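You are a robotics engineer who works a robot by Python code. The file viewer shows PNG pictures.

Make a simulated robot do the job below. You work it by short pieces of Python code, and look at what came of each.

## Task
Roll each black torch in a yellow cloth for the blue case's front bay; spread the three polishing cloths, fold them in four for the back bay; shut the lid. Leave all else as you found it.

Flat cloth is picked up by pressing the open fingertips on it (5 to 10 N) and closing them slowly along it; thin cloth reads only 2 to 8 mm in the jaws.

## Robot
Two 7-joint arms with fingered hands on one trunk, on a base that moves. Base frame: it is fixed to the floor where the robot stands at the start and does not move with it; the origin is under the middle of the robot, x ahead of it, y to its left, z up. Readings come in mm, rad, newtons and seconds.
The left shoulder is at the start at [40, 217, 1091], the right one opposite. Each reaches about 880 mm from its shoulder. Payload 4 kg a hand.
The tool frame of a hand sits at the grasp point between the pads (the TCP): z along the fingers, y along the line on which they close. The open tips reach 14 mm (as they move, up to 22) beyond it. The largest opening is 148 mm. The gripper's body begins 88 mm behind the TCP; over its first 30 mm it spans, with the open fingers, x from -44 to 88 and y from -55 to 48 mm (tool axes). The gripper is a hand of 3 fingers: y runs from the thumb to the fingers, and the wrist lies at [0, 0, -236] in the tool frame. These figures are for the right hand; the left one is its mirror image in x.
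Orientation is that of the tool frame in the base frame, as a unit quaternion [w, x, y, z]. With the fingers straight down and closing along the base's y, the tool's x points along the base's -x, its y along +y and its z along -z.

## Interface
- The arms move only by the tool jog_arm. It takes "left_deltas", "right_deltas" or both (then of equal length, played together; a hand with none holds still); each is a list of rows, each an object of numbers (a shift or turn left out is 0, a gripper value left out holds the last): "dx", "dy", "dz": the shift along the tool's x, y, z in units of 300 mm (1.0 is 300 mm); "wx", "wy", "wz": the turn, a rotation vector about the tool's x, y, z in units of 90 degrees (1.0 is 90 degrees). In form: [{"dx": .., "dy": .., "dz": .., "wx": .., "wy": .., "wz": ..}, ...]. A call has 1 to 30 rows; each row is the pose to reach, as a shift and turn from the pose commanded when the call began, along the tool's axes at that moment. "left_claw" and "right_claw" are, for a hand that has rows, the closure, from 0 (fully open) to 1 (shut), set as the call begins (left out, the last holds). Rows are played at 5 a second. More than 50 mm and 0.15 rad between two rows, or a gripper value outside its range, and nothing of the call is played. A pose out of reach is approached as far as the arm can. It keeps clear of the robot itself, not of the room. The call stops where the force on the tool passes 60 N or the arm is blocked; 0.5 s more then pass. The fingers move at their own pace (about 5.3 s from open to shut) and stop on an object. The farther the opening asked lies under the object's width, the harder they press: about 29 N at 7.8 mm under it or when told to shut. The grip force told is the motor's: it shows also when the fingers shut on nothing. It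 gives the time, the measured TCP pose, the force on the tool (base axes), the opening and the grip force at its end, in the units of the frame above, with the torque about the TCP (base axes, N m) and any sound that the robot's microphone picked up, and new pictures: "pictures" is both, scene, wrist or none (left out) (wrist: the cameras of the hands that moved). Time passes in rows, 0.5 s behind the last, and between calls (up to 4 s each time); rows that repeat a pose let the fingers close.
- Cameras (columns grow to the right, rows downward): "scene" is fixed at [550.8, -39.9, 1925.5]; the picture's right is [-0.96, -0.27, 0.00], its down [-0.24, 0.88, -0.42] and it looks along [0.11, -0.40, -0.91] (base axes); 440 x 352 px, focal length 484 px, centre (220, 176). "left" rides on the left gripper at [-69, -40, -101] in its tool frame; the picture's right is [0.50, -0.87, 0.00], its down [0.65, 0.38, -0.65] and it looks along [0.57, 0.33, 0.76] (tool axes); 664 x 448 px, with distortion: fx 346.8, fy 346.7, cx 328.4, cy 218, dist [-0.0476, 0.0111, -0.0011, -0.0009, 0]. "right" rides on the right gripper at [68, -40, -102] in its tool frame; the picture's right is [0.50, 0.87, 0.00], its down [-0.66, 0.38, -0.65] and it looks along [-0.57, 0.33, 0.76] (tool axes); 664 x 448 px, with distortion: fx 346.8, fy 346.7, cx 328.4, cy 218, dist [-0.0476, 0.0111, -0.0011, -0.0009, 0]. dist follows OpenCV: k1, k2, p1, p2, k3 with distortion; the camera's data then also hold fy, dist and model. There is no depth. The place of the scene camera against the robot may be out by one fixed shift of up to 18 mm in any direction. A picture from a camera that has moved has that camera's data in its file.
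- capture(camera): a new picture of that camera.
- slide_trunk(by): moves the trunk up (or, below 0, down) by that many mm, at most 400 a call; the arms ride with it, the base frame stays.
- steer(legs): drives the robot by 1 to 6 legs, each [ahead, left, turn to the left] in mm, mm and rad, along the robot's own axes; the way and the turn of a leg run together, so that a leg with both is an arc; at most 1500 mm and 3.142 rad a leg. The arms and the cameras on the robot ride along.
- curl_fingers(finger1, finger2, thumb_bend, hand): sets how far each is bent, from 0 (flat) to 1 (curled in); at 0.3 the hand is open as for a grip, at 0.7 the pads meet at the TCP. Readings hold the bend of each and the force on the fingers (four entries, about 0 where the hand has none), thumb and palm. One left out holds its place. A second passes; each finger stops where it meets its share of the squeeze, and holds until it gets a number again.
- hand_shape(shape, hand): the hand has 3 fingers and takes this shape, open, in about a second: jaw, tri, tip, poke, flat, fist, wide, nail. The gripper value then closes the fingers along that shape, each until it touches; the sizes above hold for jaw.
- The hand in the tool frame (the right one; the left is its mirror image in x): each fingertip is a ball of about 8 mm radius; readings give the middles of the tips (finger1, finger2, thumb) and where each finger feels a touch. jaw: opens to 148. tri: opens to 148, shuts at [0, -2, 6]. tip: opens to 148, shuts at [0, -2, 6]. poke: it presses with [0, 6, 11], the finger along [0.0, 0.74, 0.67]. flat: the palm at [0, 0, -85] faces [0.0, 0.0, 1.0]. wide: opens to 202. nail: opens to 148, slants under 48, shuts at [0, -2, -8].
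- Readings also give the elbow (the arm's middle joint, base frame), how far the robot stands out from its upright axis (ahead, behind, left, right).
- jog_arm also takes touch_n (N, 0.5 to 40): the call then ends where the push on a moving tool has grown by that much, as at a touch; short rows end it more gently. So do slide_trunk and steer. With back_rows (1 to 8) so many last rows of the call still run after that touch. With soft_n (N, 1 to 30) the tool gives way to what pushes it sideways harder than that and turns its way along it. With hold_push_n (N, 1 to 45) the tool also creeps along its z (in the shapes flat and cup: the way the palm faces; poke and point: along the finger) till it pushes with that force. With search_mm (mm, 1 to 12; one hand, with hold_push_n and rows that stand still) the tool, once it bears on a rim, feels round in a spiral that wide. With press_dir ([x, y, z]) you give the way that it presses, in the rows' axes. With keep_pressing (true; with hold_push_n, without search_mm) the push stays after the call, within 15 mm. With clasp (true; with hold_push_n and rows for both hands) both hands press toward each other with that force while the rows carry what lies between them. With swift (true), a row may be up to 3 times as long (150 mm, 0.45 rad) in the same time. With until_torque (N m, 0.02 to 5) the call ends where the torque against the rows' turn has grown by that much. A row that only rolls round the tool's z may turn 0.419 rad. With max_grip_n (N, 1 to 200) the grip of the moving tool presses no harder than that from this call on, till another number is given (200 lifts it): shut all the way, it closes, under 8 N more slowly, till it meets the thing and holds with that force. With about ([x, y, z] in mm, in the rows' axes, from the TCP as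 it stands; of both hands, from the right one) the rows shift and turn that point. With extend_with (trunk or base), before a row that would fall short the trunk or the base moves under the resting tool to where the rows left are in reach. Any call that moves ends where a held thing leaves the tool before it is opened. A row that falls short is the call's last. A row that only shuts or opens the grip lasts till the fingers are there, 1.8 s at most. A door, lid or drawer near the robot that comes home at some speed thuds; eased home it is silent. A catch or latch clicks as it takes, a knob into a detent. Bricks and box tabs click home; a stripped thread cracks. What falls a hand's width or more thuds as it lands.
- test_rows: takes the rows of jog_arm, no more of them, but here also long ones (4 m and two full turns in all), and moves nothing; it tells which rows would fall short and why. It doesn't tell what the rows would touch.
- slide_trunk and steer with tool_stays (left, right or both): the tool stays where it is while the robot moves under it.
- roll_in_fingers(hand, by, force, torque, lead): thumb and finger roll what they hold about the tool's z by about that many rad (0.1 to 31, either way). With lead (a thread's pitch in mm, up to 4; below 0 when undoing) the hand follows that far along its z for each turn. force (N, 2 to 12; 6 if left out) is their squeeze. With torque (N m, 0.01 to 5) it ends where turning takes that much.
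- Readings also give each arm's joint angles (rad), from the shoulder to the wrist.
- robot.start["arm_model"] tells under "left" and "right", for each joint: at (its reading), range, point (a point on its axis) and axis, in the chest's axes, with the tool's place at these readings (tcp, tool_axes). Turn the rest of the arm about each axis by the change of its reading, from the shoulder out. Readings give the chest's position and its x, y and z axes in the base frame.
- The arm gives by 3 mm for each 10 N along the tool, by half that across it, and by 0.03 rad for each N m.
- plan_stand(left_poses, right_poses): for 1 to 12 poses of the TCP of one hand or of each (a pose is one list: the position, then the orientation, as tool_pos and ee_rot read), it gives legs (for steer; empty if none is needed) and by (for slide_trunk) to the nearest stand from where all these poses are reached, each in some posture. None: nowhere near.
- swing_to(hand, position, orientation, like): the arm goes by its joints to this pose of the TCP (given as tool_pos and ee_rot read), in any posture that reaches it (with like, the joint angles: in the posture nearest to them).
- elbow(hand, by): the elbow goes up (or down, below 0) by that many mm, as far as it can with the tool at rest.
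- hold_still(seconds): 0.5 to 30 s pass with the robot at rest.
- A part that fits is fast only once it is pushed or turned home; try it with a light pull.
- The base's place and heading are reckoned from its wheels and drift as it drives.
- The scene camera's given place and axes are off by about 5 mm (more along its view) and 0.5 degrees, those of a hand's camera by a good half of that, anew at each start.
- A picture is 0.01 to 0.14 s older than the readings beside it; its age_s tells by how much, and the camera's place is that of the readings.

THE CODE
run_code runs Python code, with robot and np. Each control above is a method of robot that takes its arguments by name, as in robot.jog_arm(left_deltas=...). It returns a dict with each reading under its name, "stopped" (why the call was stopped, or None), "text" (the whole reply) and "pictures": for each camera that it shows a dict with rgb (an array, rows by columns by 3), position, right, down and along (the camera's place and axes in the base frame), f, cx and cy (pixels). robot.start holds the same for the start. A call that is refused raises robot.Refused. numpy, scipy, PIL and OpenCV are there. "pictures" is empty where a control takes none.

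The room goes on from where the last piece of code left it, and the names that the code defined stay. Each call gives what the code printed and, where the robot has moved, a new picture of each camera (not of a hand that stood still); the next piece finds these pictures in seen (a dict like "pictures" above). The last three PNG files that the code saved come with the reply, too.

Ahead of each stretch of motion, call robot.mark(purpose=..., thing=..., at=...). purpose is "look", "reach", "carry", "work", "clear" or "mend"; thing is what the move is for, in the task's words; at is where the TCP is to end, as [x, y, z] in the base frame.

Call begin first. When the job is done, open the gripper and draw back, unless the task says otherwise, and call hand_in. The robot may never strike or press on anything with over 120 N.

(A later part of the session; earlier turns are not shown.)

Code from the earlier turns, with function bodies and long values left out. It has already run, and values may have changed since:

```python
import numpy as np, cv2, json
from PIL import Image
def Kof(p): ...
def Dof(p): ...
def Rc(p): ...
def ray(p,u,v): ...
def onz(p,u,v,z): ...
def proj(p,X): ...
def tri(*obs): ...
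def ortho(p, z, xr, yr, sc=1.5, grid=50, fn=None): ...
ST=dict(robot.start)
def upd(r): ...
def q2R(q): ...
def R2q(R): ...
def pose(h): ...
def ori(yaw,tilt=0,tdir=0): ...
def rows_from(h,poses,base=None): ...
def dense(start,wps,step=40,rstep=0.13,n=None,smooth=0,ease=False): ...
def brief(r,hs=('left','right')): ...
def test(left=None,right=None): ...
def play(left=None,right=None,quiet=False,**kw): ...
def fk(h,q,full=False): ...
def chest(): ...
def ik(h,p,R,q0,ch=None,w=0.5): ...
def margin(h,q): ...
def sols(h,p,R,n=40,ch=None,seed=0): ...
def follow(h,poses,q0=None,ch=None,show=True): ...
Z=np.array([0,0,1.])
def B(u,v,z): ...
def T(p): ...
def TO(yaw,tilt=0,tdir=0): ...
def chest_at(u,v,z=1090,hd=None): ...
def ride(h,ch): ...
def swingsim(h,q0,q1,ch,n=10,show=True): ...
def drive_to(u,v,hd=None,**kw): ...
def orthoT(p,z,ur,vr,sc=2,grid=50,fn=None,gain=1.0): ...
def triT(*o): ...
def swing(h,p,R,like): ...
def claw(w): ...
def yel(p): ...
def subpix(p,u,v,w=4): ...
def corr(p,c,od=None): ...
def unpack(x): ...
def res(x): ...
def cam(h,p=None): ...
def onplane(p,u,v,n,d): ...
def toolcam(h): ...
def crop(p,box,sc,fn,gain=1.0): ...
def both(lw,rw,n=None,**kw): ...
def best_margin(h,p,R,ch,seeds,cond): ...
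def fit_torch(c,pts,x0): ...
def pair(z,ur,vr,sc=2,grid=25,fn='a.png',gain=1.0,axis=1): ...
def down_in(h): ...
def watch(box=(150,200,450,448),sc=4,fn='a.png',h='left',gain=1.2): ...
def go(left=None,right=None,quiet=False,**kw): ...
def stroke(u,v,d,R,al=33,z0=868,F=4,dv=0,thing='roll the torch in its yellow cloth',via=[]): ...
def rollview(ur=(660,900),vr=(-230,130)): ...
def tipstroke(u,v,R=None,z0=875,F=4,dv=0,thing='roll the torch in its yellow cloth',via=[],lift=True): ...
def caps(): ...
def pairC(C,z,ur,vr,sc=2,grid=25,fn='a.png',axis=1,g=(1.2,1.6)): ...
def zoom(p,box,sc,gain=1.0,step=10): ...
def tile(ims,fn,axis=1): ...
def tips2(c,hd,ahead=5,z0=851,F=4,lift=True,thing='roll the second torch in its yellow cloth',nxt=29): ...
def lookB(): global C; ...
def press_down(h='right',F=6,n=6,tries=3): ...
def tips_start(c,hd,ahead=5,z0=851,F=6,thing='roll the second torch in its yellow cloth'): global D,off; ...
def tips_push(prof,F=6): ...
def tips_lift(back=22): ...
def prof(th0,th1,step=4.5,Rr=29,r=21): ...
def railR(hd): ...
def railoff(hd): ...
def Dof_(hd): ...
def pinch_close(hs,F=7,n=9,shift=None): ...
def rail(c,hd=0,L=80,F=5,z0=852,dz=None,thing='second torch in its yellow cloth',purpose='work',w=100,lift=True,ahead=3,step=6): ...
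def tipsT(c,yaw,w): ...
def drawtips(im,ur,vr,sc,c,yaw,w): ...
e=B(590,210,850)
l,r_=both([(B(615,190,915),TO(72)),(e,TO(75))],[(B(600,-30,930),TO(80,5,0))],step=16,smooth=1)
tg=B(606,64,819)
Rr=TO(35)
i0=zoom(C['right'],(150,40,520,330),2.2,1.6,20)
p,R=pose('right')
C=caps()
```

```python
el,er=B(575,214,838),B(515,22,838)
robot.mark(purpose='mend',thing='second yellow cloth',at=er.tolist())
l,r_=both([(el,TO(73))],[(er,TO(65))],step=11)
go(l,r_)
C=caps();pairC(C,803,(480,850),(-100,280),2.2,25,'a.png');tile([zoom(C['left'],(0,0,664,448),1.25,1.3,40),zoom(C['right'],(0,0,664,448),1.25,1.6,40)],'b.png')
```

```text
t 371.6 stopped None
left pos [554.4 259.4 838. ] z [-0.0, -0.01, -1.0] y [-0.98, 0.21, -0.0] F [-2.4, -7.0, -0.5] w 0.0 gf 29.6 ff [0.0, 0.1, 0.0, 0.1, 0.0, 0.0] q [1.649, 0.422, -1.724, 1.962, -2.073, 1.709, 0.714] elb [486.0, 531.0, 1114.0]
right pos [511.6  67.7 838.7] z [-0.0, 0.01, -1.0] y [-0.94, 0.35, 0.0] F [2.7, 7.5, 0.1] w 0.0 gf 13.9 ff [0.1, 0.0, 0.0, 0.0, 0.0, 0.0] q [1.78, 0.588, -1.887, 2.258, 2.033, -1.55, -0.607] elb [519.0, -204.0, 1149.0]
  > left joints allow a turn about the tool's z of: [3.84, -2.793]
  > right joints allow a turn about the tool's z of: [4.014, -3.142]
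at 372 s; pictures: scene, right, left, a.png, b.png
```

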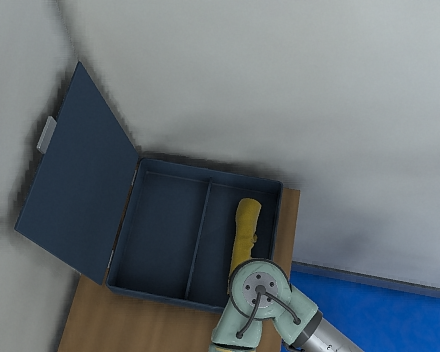

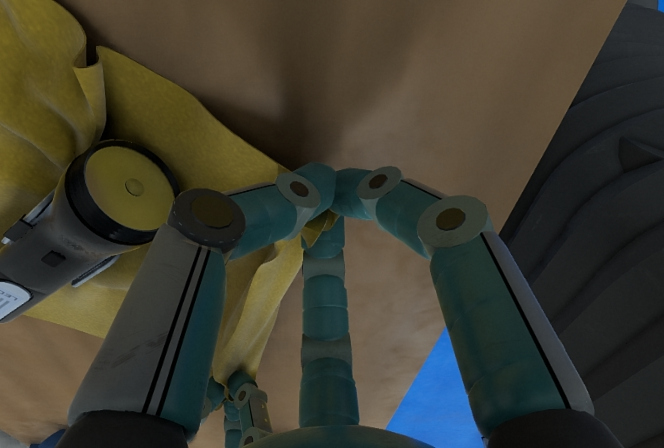

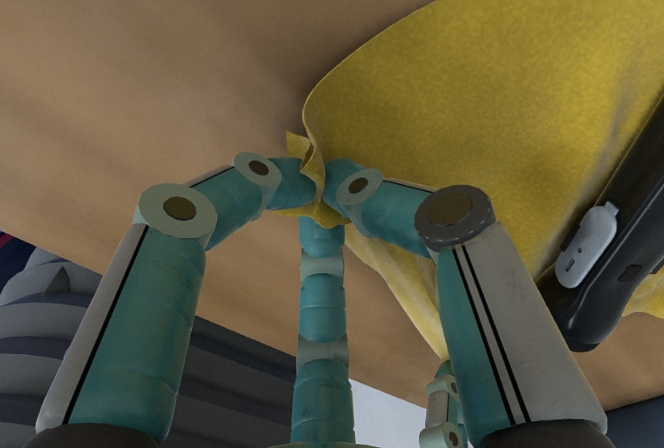

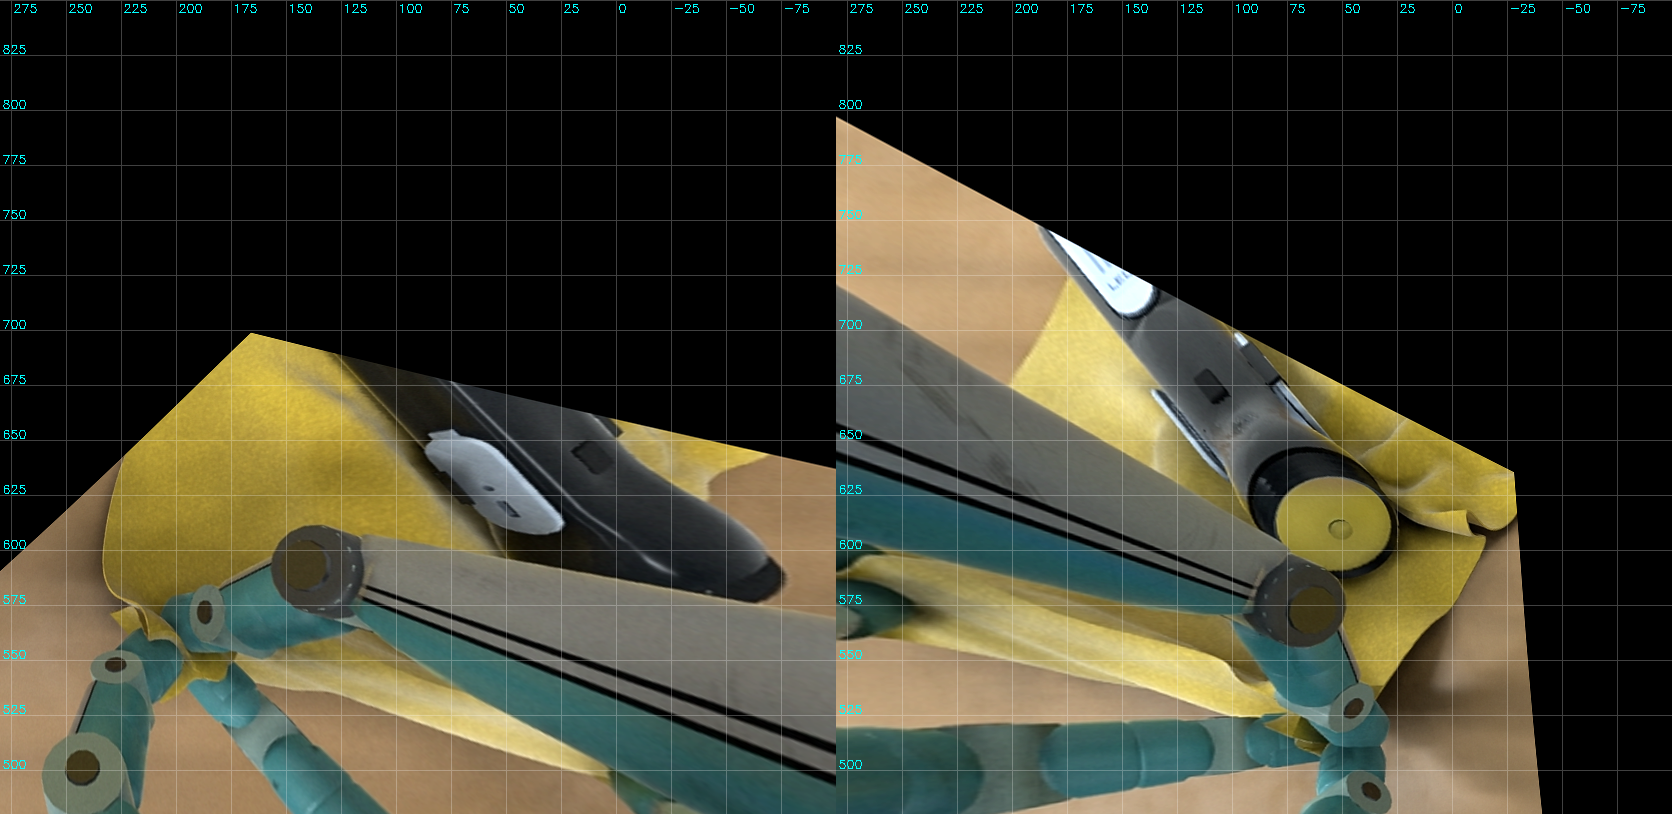

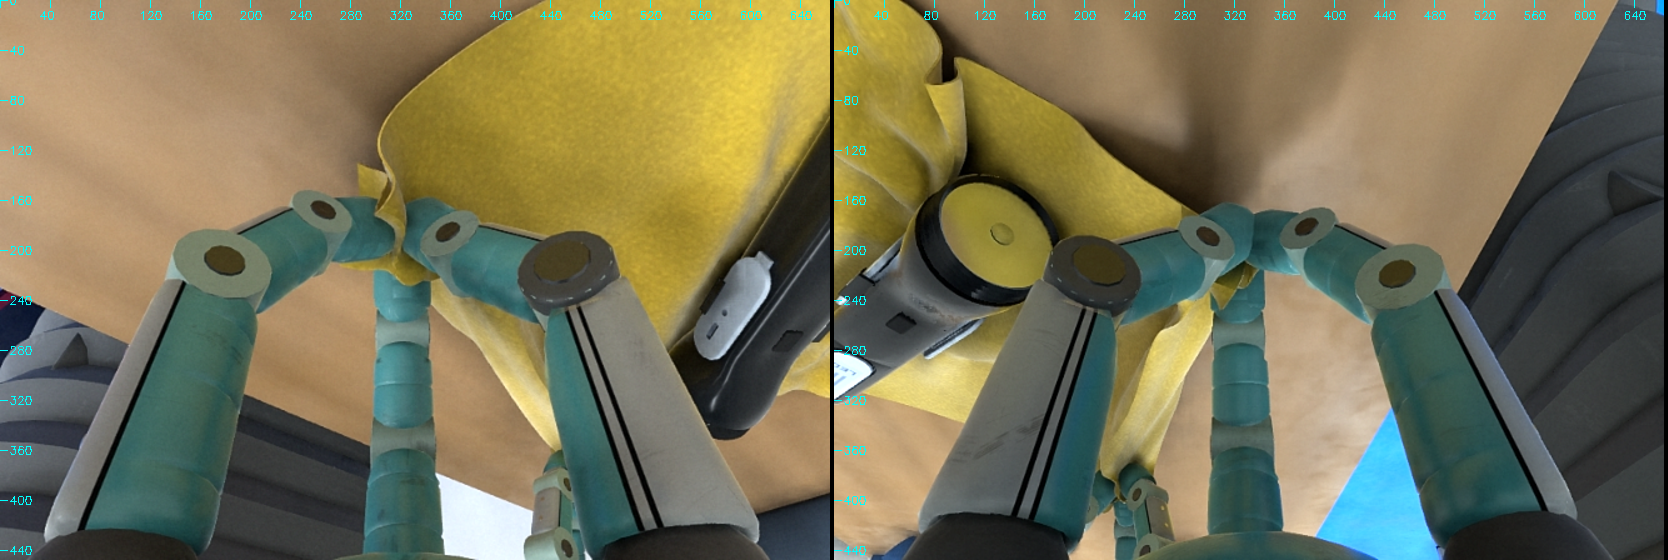

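```python
el,er=B(595,222,945),B(555,35,950)
robot.mark(purpose='mend',thing='second yellow cloth',at=er.tolist())
l,r_=both([(el,TO(76))],[(er,TO(65,12,0))],step=9)
go(l,r_)
C=caps();pairC(C,803,(520,890),(-100,280),2.2,25,'a.png');tile([zoom(C['left'],(0,0,664,448),1.25,1.3,40),zoom(C['right'],(0,0,664,448),1.25,1.6,40)],'b.png')
```

```text
t 374.9 stopped None
left pos [574.5 273.1 944.7] z [0.0, 0.0, -1.0] y [-0.99, 0.16, 0.0] F [-0.3, -2.9, -0.9] w 0.0 gf 28.8 ff [0.0, 0.0, 0.0, 0.0, 0.0, 0.0] q [1.855, 0.438, -1.656, 1.857, -1.909, 1.859, 0.564] elb [472.0, 535.0, 1186.0]
right pos [549.1  81.1 949.8] z [0.21, 0.02, -0.98] y [-0.92, 0.34, -0.19] F [0.2, 2.9, -0.7] w 0.0 gf 13.9 ff [0.0, 0.1, 0.0, 0.1, 0.0, 0.1] q [2.047, 0.565, -1.812, 2.241, 2.171, -1.625, -0.59] elb [495.0, -198.0, 1234.0]
  > left joints allow a turn about the tool's z of: [3.491, -2.967]
  > right joints allow a turn about the tool's z of: [4.189, -3.142]
at 375 s; pictures: scene, right, left, a.png, b.png
```

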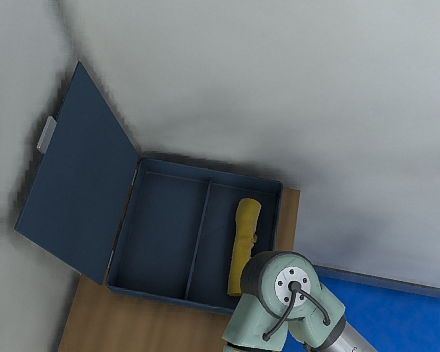

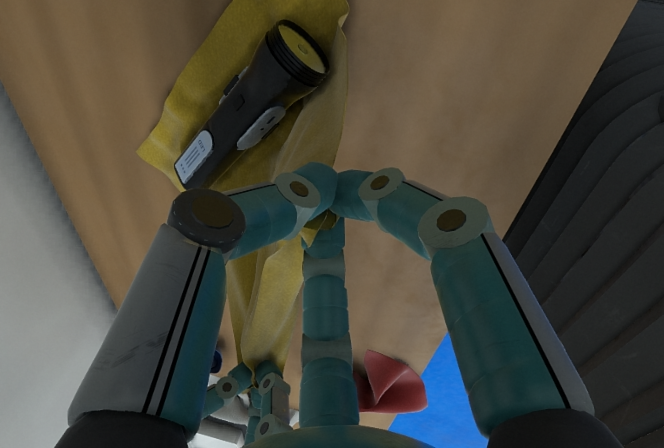

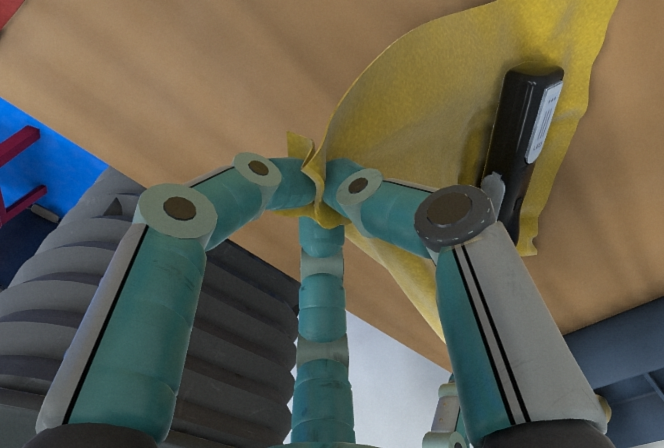

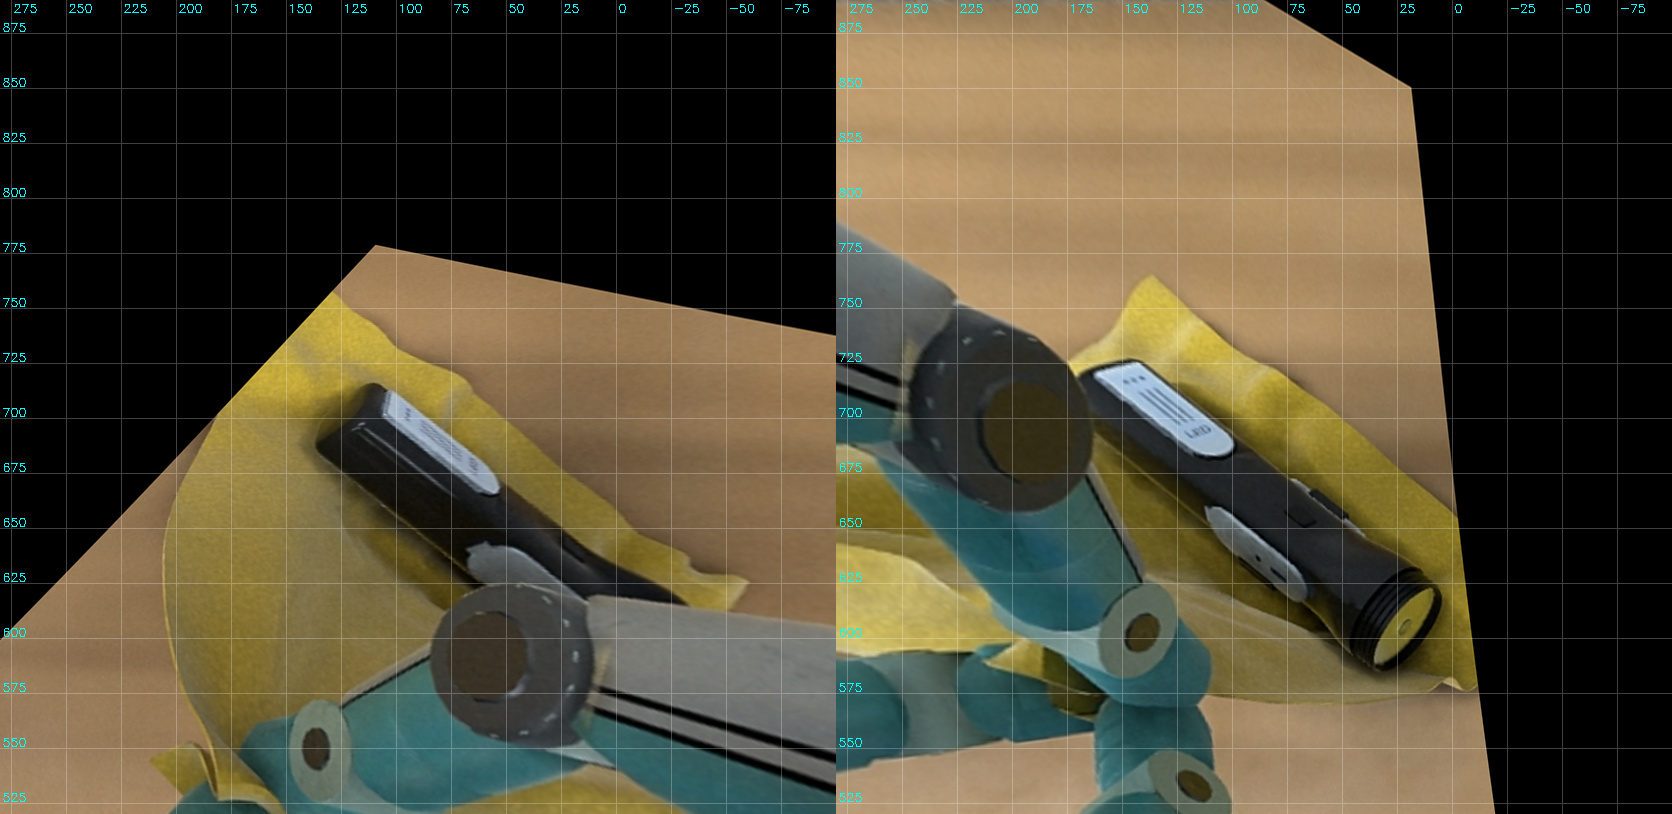

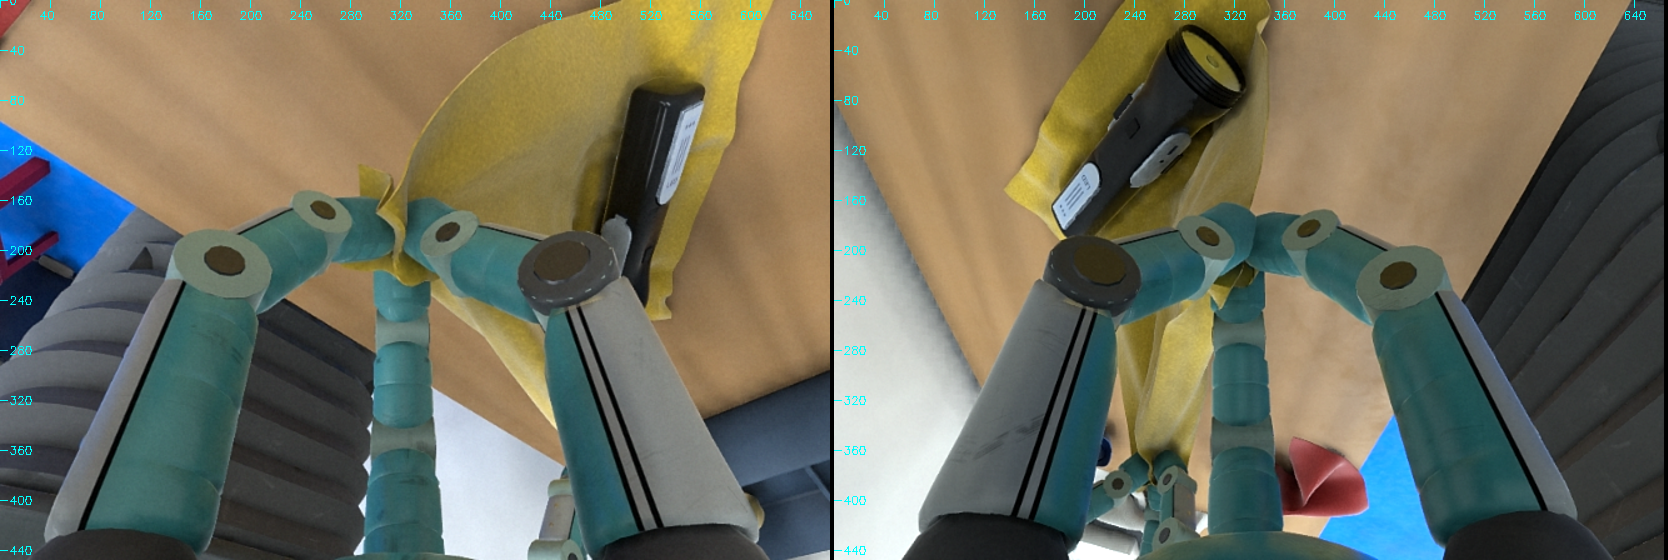

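```python
el,er=B(566,246,826),B(466,82,822)
robot.mark(purpose='mend',thing='second yellow cloth',at=er.tolist())
l,r_=both([(B(578,240,890),TO(66)),(el,TO(60,8,-120))],[(B(495,68,890),TO(58,6,0)),(er,TO(55))],step=14,smooth=2)
test(l,r_)
go(l,r_)
C=caps();pairC(C,803,(430,800),(-100,300),2.0,25,'a.png');tile([zoom(C['left'],(0,0,664,448),1.25,1.3,40),zoom(C['right'],(0,0,664,448),1.25,1.6,40)],'b.png')
```

```text
every row is in reach
left fingertips at the last pose, as now bent (base frame): [[539.0, 302.0, 820.0], [534.0, 288.0, 821.0], [547.0, 291.0, 820.0]]
right fingertips at the last pose, as now bent (base frame): [[453.0, 121.0, 817.0], [462.0, 133.0, 815.0], [462.0, 118.0, 816.0]]
t 377.8 stopped None
left pos [542.7 294.8 825.9] z [-0.06, -0.12, -0.99] y [-0.91, 0.42, 0.01] F [-1.8, -2.1, -0.7] w 0.0 gf 29.3 ff [0.0, 0.0, 0.0, 0.0, 0.1, 0.1] q [1.602, 0.585, -1.712, 2.004, -1.993, 1.606, 0.407] elb [458.0, 583.0, 1097.0]
right pos [458.2 121.7 822.6] z [-0.0, -0.0, -1.0] y [-0.86, 0.51, 0.0] F [2.1, 2.2, 0.8] w 0.0 gf 13.9 ff [0.0, 0.0, 0.1, 0.0, 0.0, 0.0] q [1.794, 0.361, -1.944, 2.337, 1.934, -1.442, -0.162] elb [543.0, -125.0, 1159.0]
  > left joints allow a turn about the tool's z of: [3.491, -3.142]
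  > right joints allow a turn about the tool's z of: [3.316, -3.491]
at 378 s; pictures: scene, right, left, a.png, b.png
```

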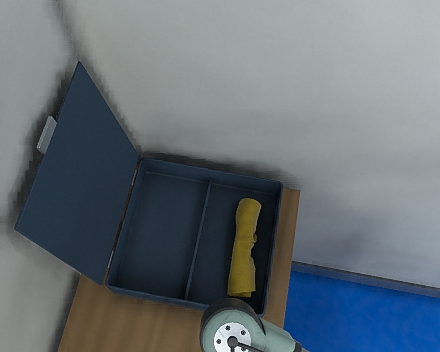

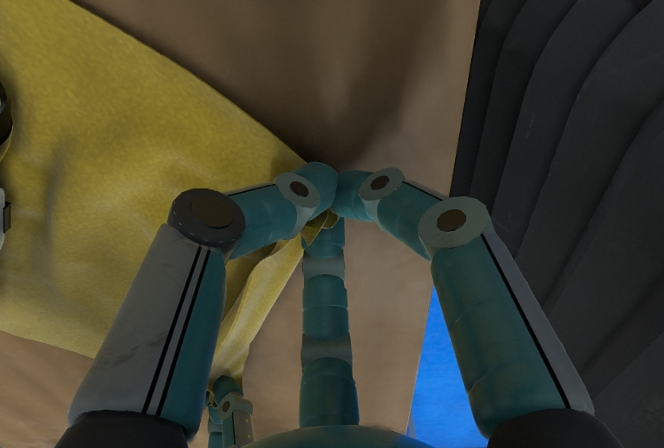

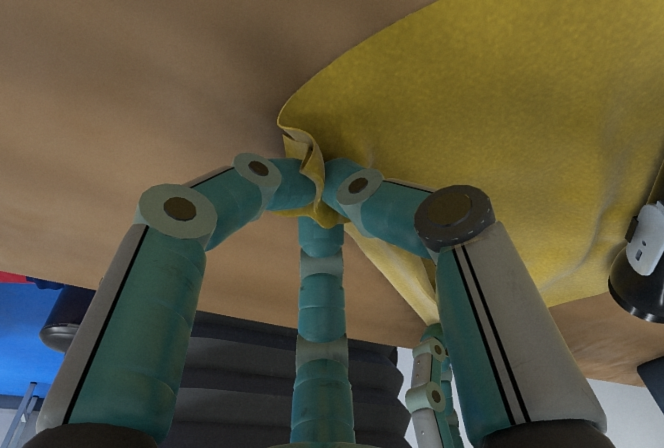

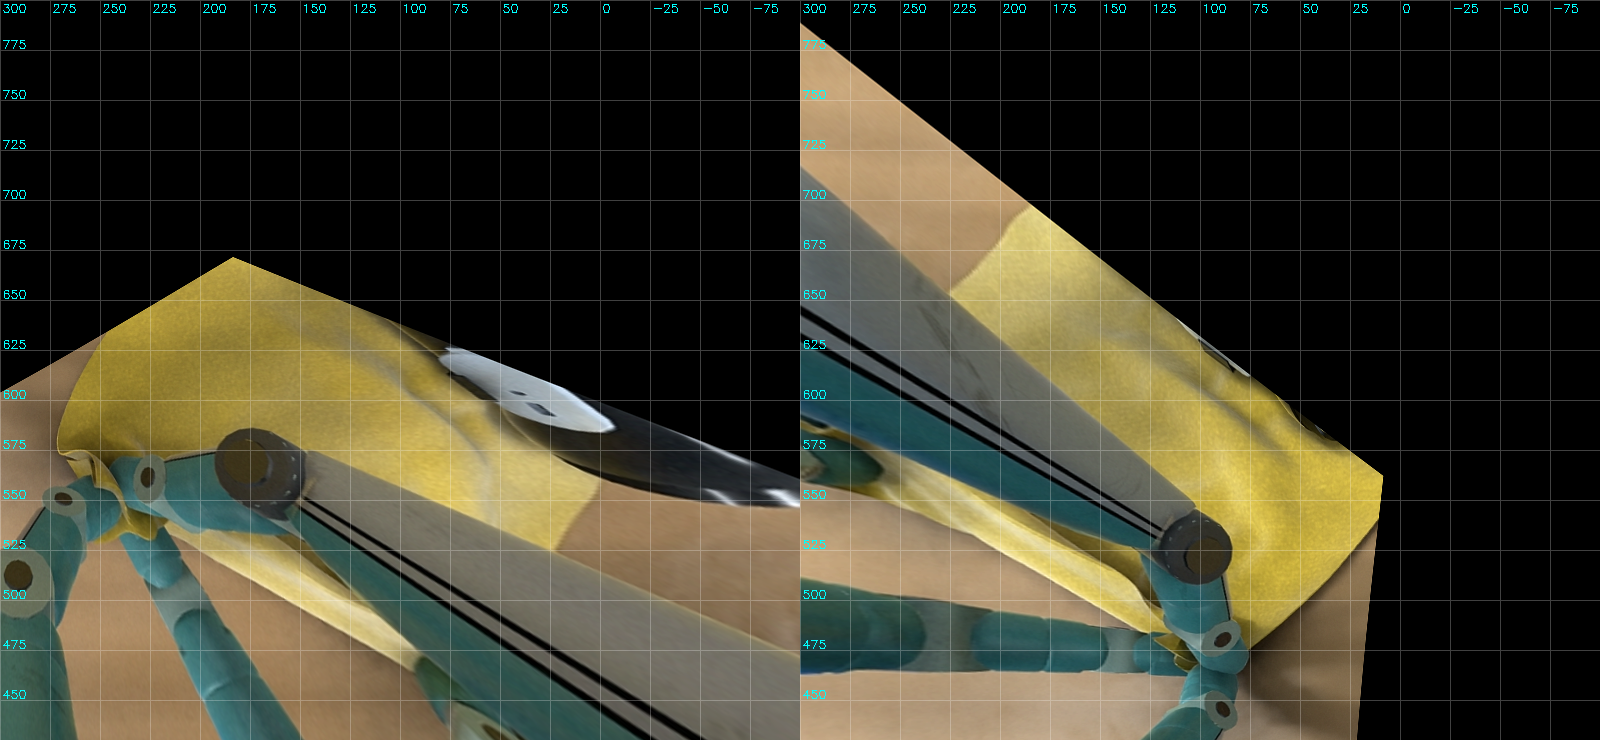

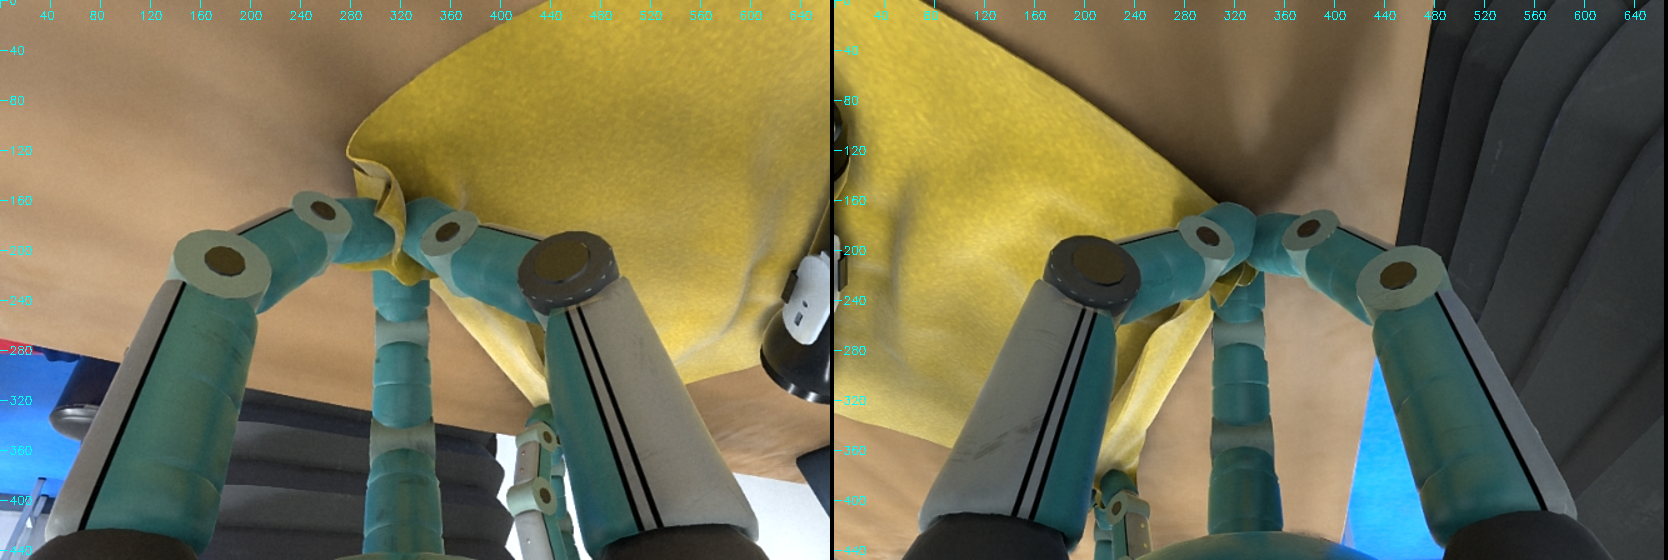

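```python
def unpinch(hs,w=48,F=3,n=9,shift=None):
    play(**{h:[pose(h)]*4 for h in hs},hold_push_n=F,quiet=True)
    kw={}
    for h in hs:
        p,R=pose(h);s=np.zeros(3) if not shift else np.array(shift.get(h,np.zeros(3)))
        kw[h]=[(p+s*min(1,(k+1)/(n-2)),R) for k in range(n)];kw[h+'_claw']=claw(w)
    r=play(**kw,hold_push_n=F,quiet=True)
    print('opened',r['stopped'],[(np.round(T(pose(h)[0]),1).tolist(),ST[h+'_ft_force'],ST[h+'_gripper_width']) for h in hs])
robot.mark(purpose='mend',thing='corner of the second yellow cloth',at=B(466,82,815).tolist())
p,R=pose('right');play(right=[(B(466,82,818),R)],quiet=True)
unpinch(['right'])
e=B(610,35,930)
robot.mark(purpose='reach',thing='second torch',at=e.tolist())
p,R=pose('right')
go(right=dense((p,R),[(p+Z*40,R),(B(520,60,905),TO(55)),(e,TO(53))],step=25,smooth=1),right_claw=claw(74),quiet=True)
C=caps();pairC(C,803,(430,800),(-100,300),2.0,25,'a.png');tile([zoom(C['left'],(0,0,664,448),1.25,1.3,40),zoom(C['right'],(0,0,664,448),1.25,1.6,40)],'b.png')
```

```text
opened None [([465.4, 82.1, 816.1], [0.8, 0.2, 3.4], 47.8)]
at 384 s; pictures: scene, right, a.png, b.png
```

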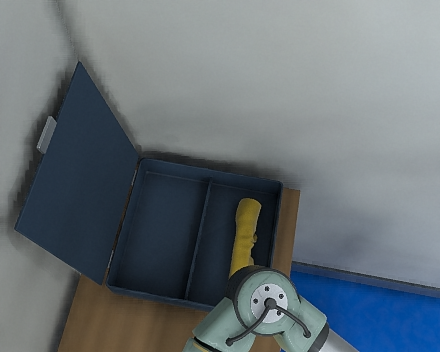

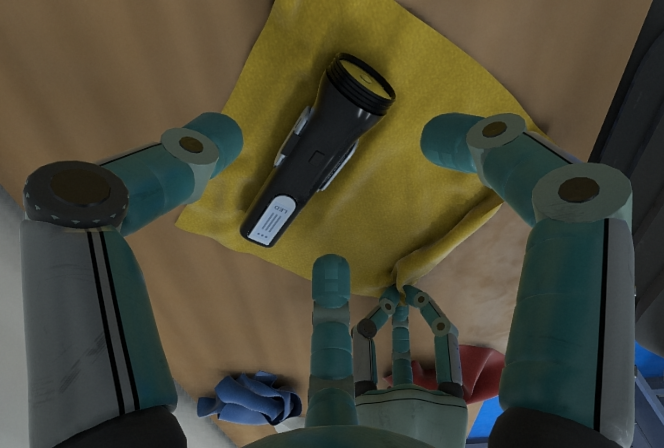

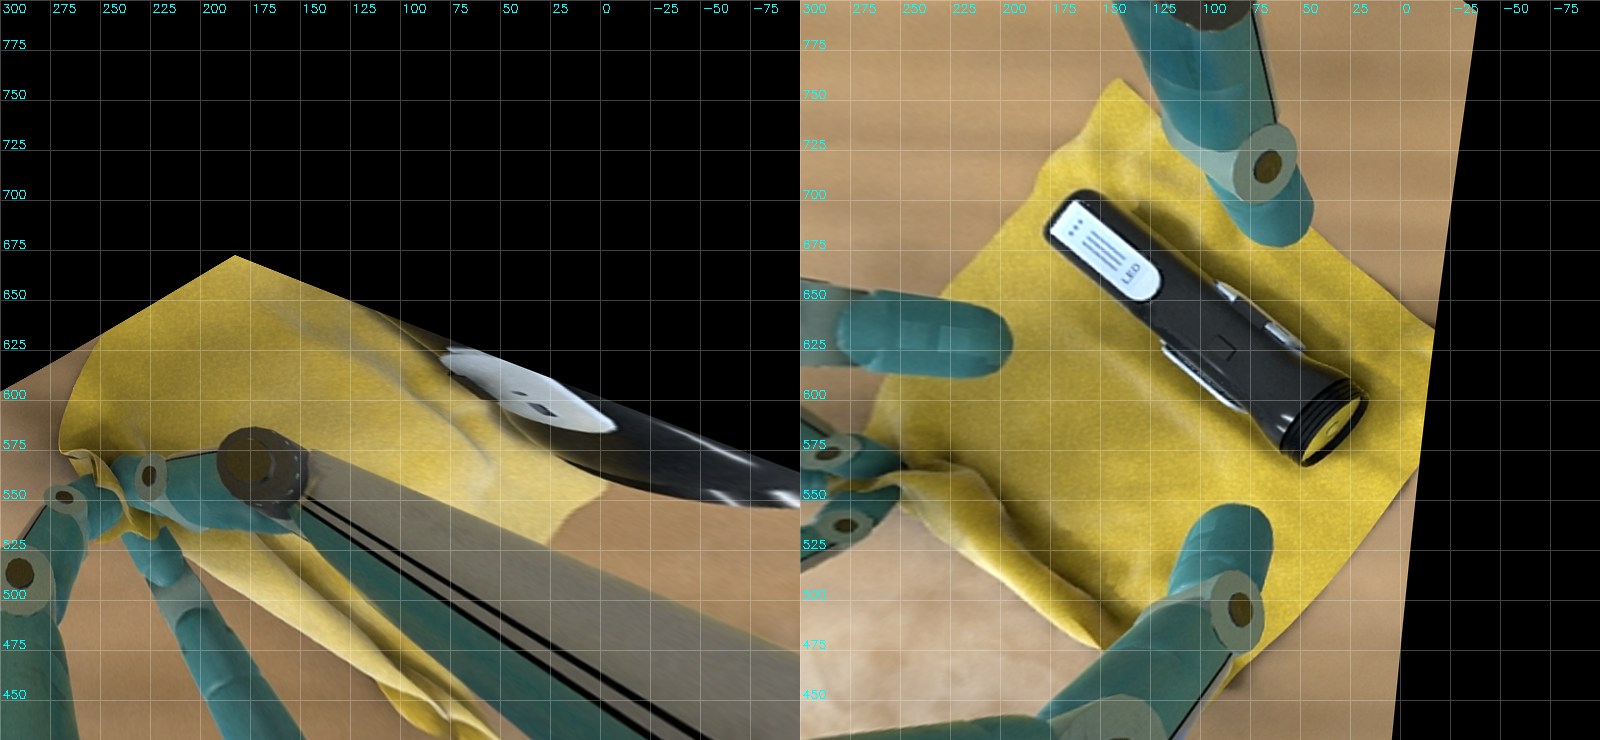

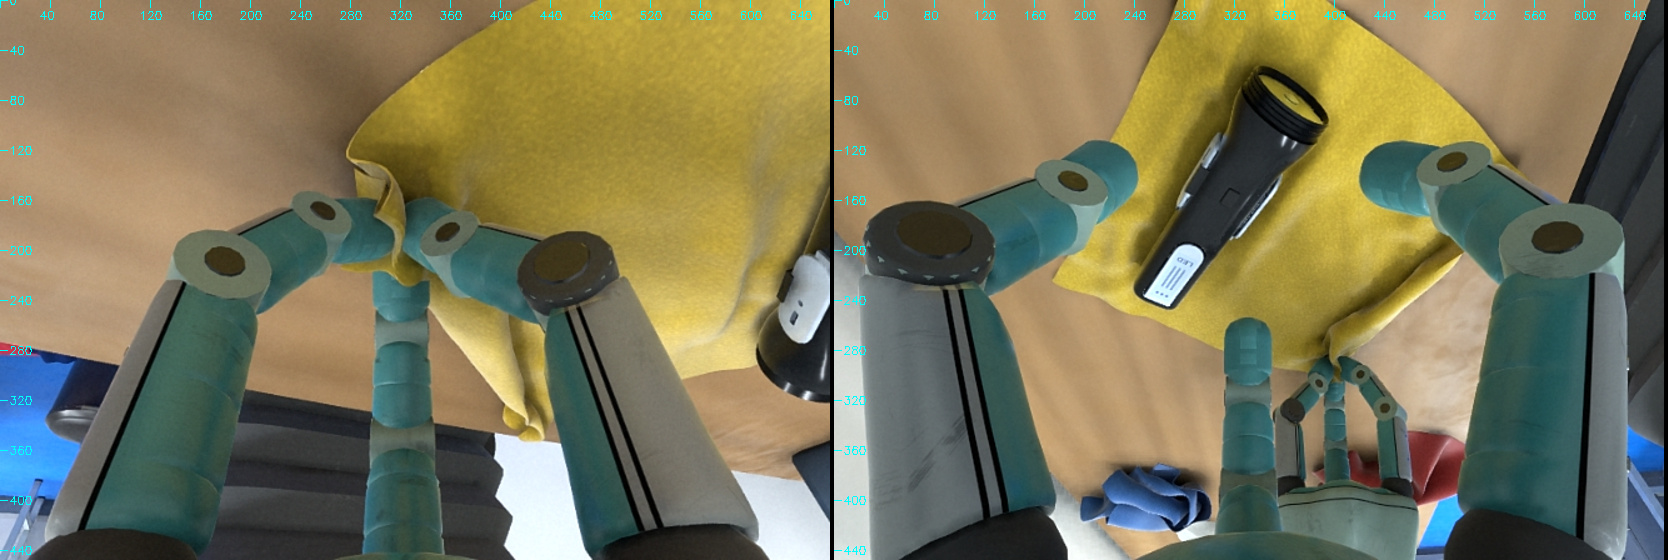

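```python
tile([zoom(C['right'],(380,110,560,310),4.2,1.8,20),zoom(C['left'],(330,210,470,370),5.2,1.2,20)],'a.png')
ur,vr=(430,790),(-70,290)
Image.fromarray(orthoT(C['right'],820,ur,vr,2.8,25,None,1.6)).save('b.png')
```

```text
at 384 s; pictures: a.png, b.png
```

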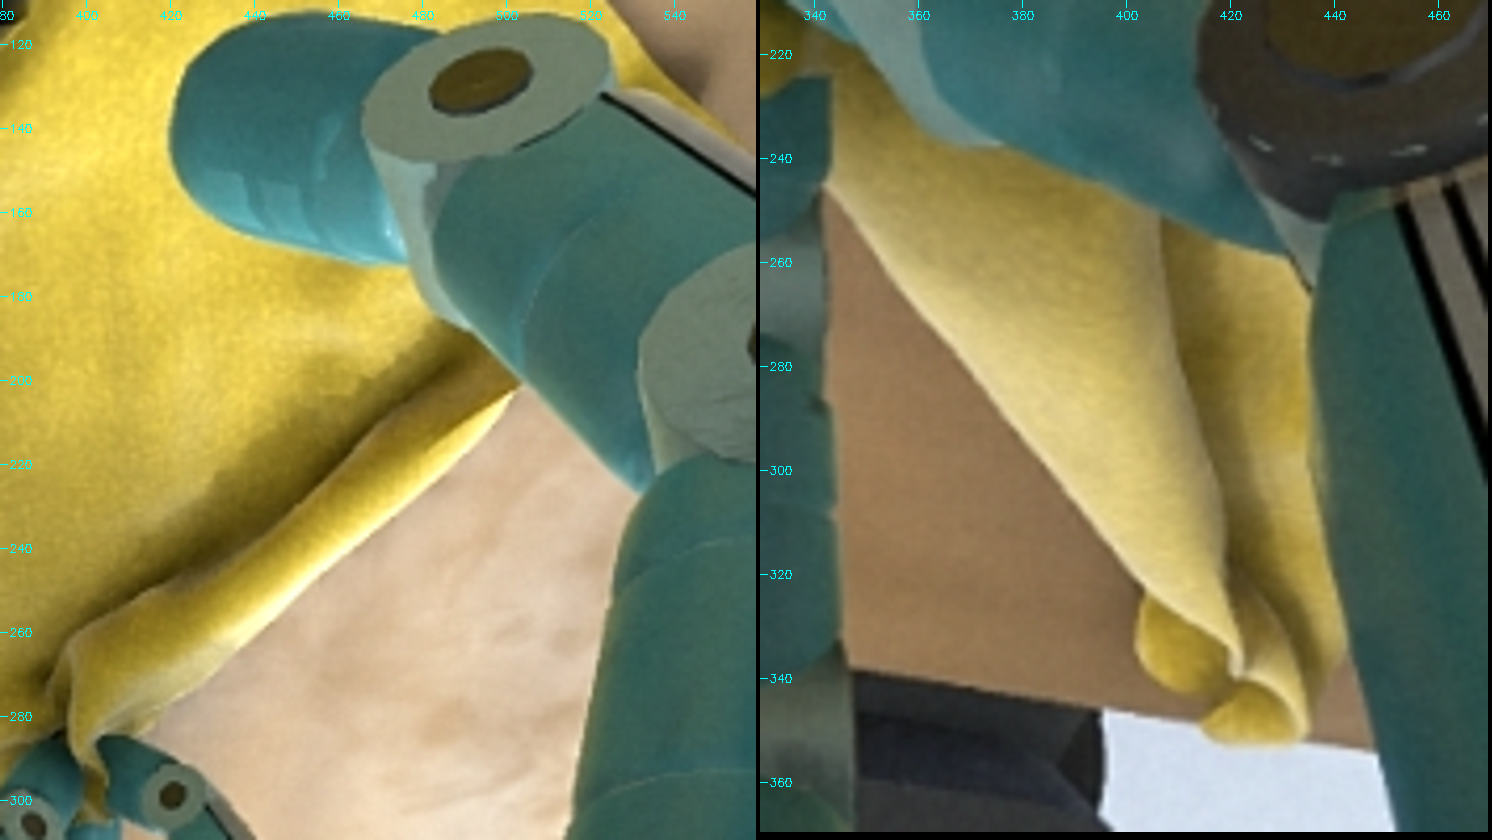

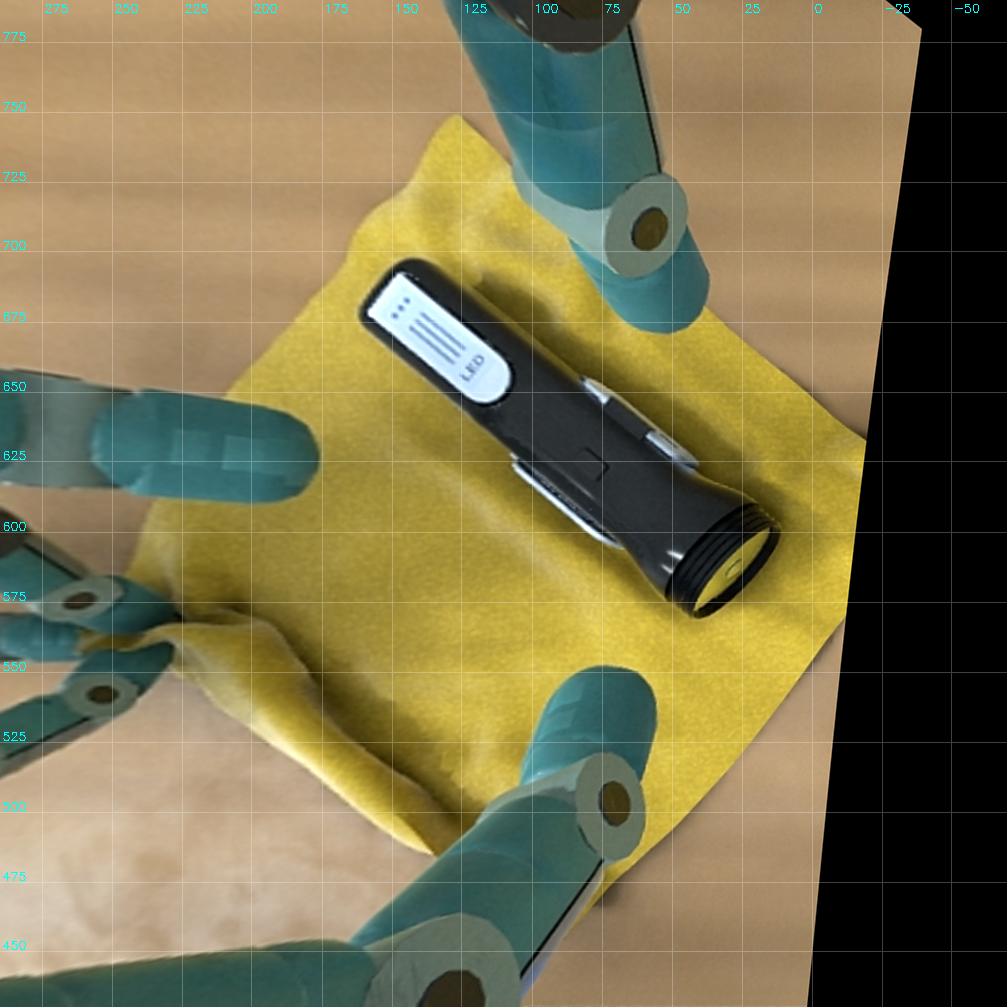

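```python
tg=B(633,84,825);Rr=TO(51)
robot.mark(purpose='reach',thing='second torch',at=tg.tolist())
l,r_=both([(B(567,247,827),TO(58,26,-125))],[(B(630,80,870),Rr),(tg,Rr)],step=20,smooth=1)
go(l,r_,right_claw=claw(72))
C=caps();tile([zoom(C['left'],(200,0,664,448),1.6,1.3,40),zoom(C['right'],(100,0,560,448),1.6,1.6,40)],'b.png')
```

```text
t 387.0 stopped None
left pos [543.7 293.3 826.6] z [-0.22, -0.37, -0.9] y [-0.89, 0.46, 0.02] F [-1.1, 0.0, 0.2] w 0.0 gf 29.6 ff [0.0, 0.0, 0.0, 0.0, 0.1, 0.1] q [1.477, 0.684, -1.597, 1.857, -1.724, 1.522, 0.103] elb [435.0, 612.0, 1062.0]
right pos [623.5 136.7 825.6] z [0.0, 0.0, -1.0] y [-0.83, 0.56, -0.0] F [-0.2, 0.3, 0.1] w 72.3 gf 0.1 ff [0.1, 0.0, 0.0, 0.1, 0.0, 0.1] q [1.726, 0.365, -1.883, 1.731, 2.119, -1.534, -0.688] elb [546.0, -126.0, 1137.0]
  > left joints allow a turn about the tool's z of: [2.967, -2.967]
  > right joints allow a turn about the tool's z of: [4.189, -2.967]
at 387 s; pictures: scene, right, left, b.png
```

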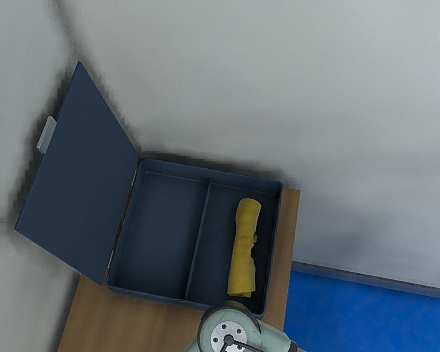

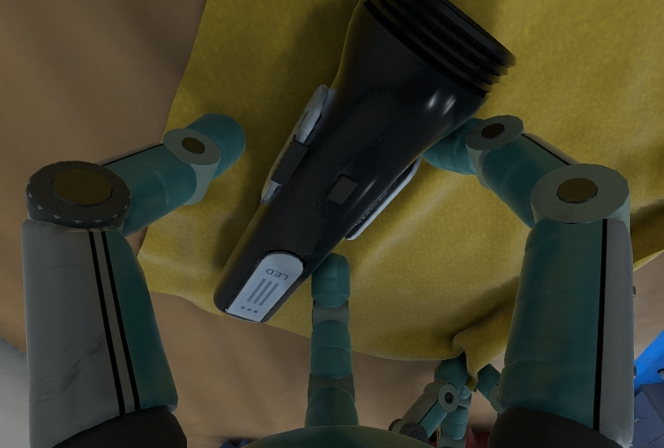

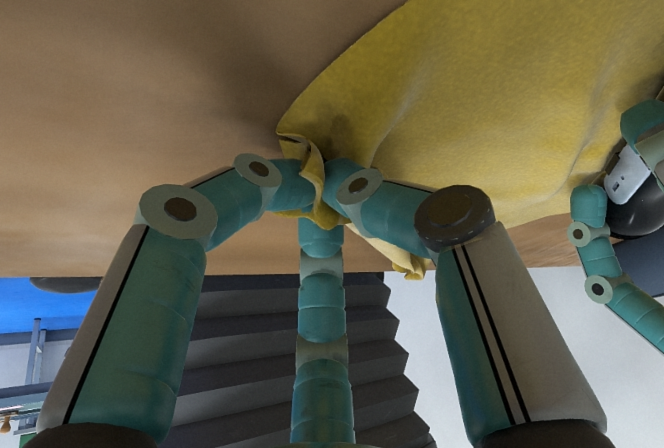

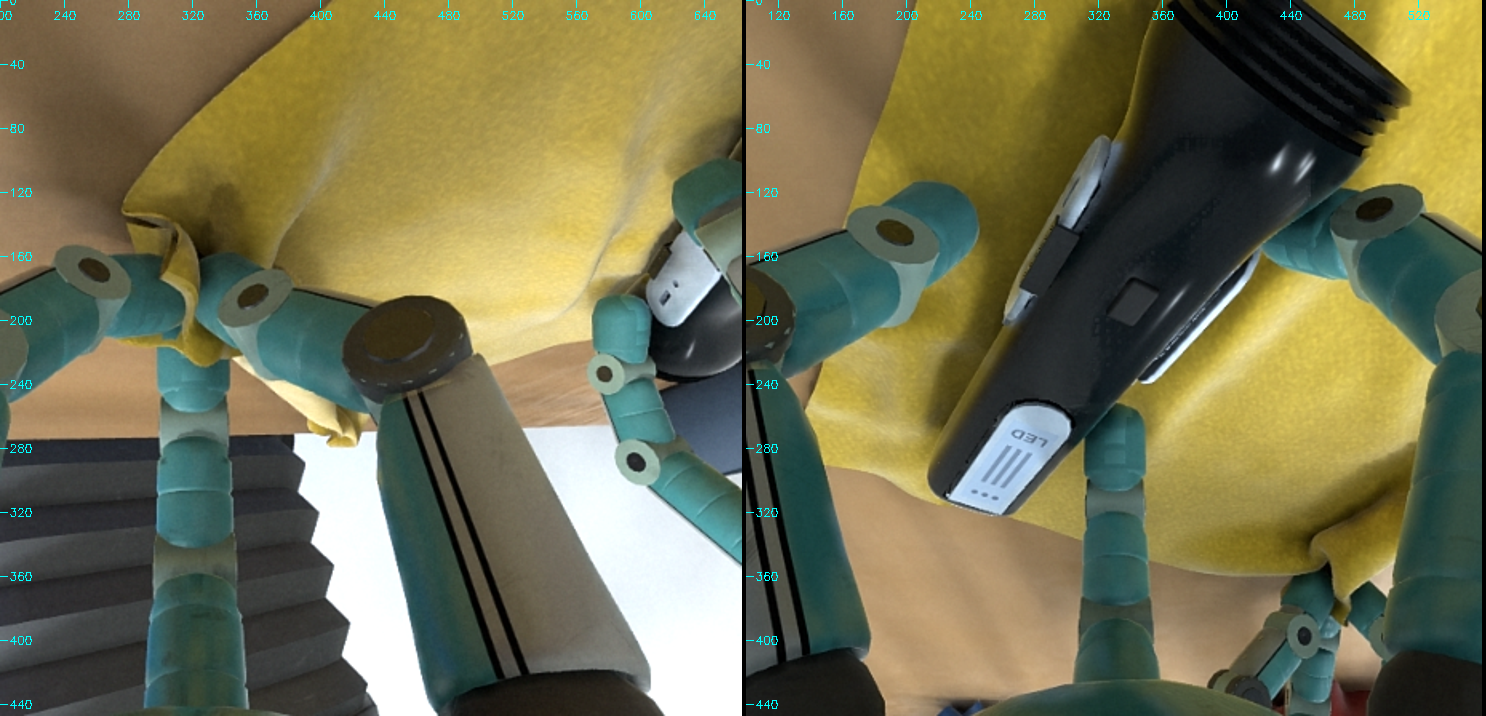

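```python
e_=B(.629,.777,0);n_=B(-.777,.629,0)
p,R=pose('right');q=p+e_*24+n_*3
robot.mark(purpose='reach',thing='second torch',at=q.tolist())
play(right=[(p+n_*4+e_*4,R),(p+n_*4+e_*14,R),(q,R)],quiet=True)
r=upd(robot.curl_fingers(hand='right',finger1=.53,finger2=.53,thumb_bend=.68));brief(r,['right']);print([l for l in r['text'].split('\n') if 'tips' in l or 'bend' in l])
C=caps();tile([zoom(C['right'],(100,0,560,448),1.6,1.6,40)],'b.png')
```

```text
t 389.4 stopped None
right pos [634.8 158.1 825.9] z [0.01, 0.0, -1.0] y [-0.83, 0.56, -0.0] F [0.4, -0.6, 0.1] w 43.7 gf 7.1 ff [3.9, 2.9, 0.0, 0.0, 7.3, 0.1] q [1.716, 0.302, -1.873, 1.642, 2.14, -1.545, -0.709] elb [550.0, -103.0, 1134.0]
['left_bend: [0.7, 0.69, 0.7]', 'left_fingertips: [[-6.5, 7.6, 5.0], [7.9, 6.3, 5.9], [-0.4, -4.6, 6.3]]', 'right_bend: [0.52, 0.52, 0.65]', 'right_fingertips: [[35.0, 21.8, 6.4], [-33.3, 22.9, 6.4], [0.0, -24.7, 10.0]]']
at 389 s; pictures: scene, right, b.png
```

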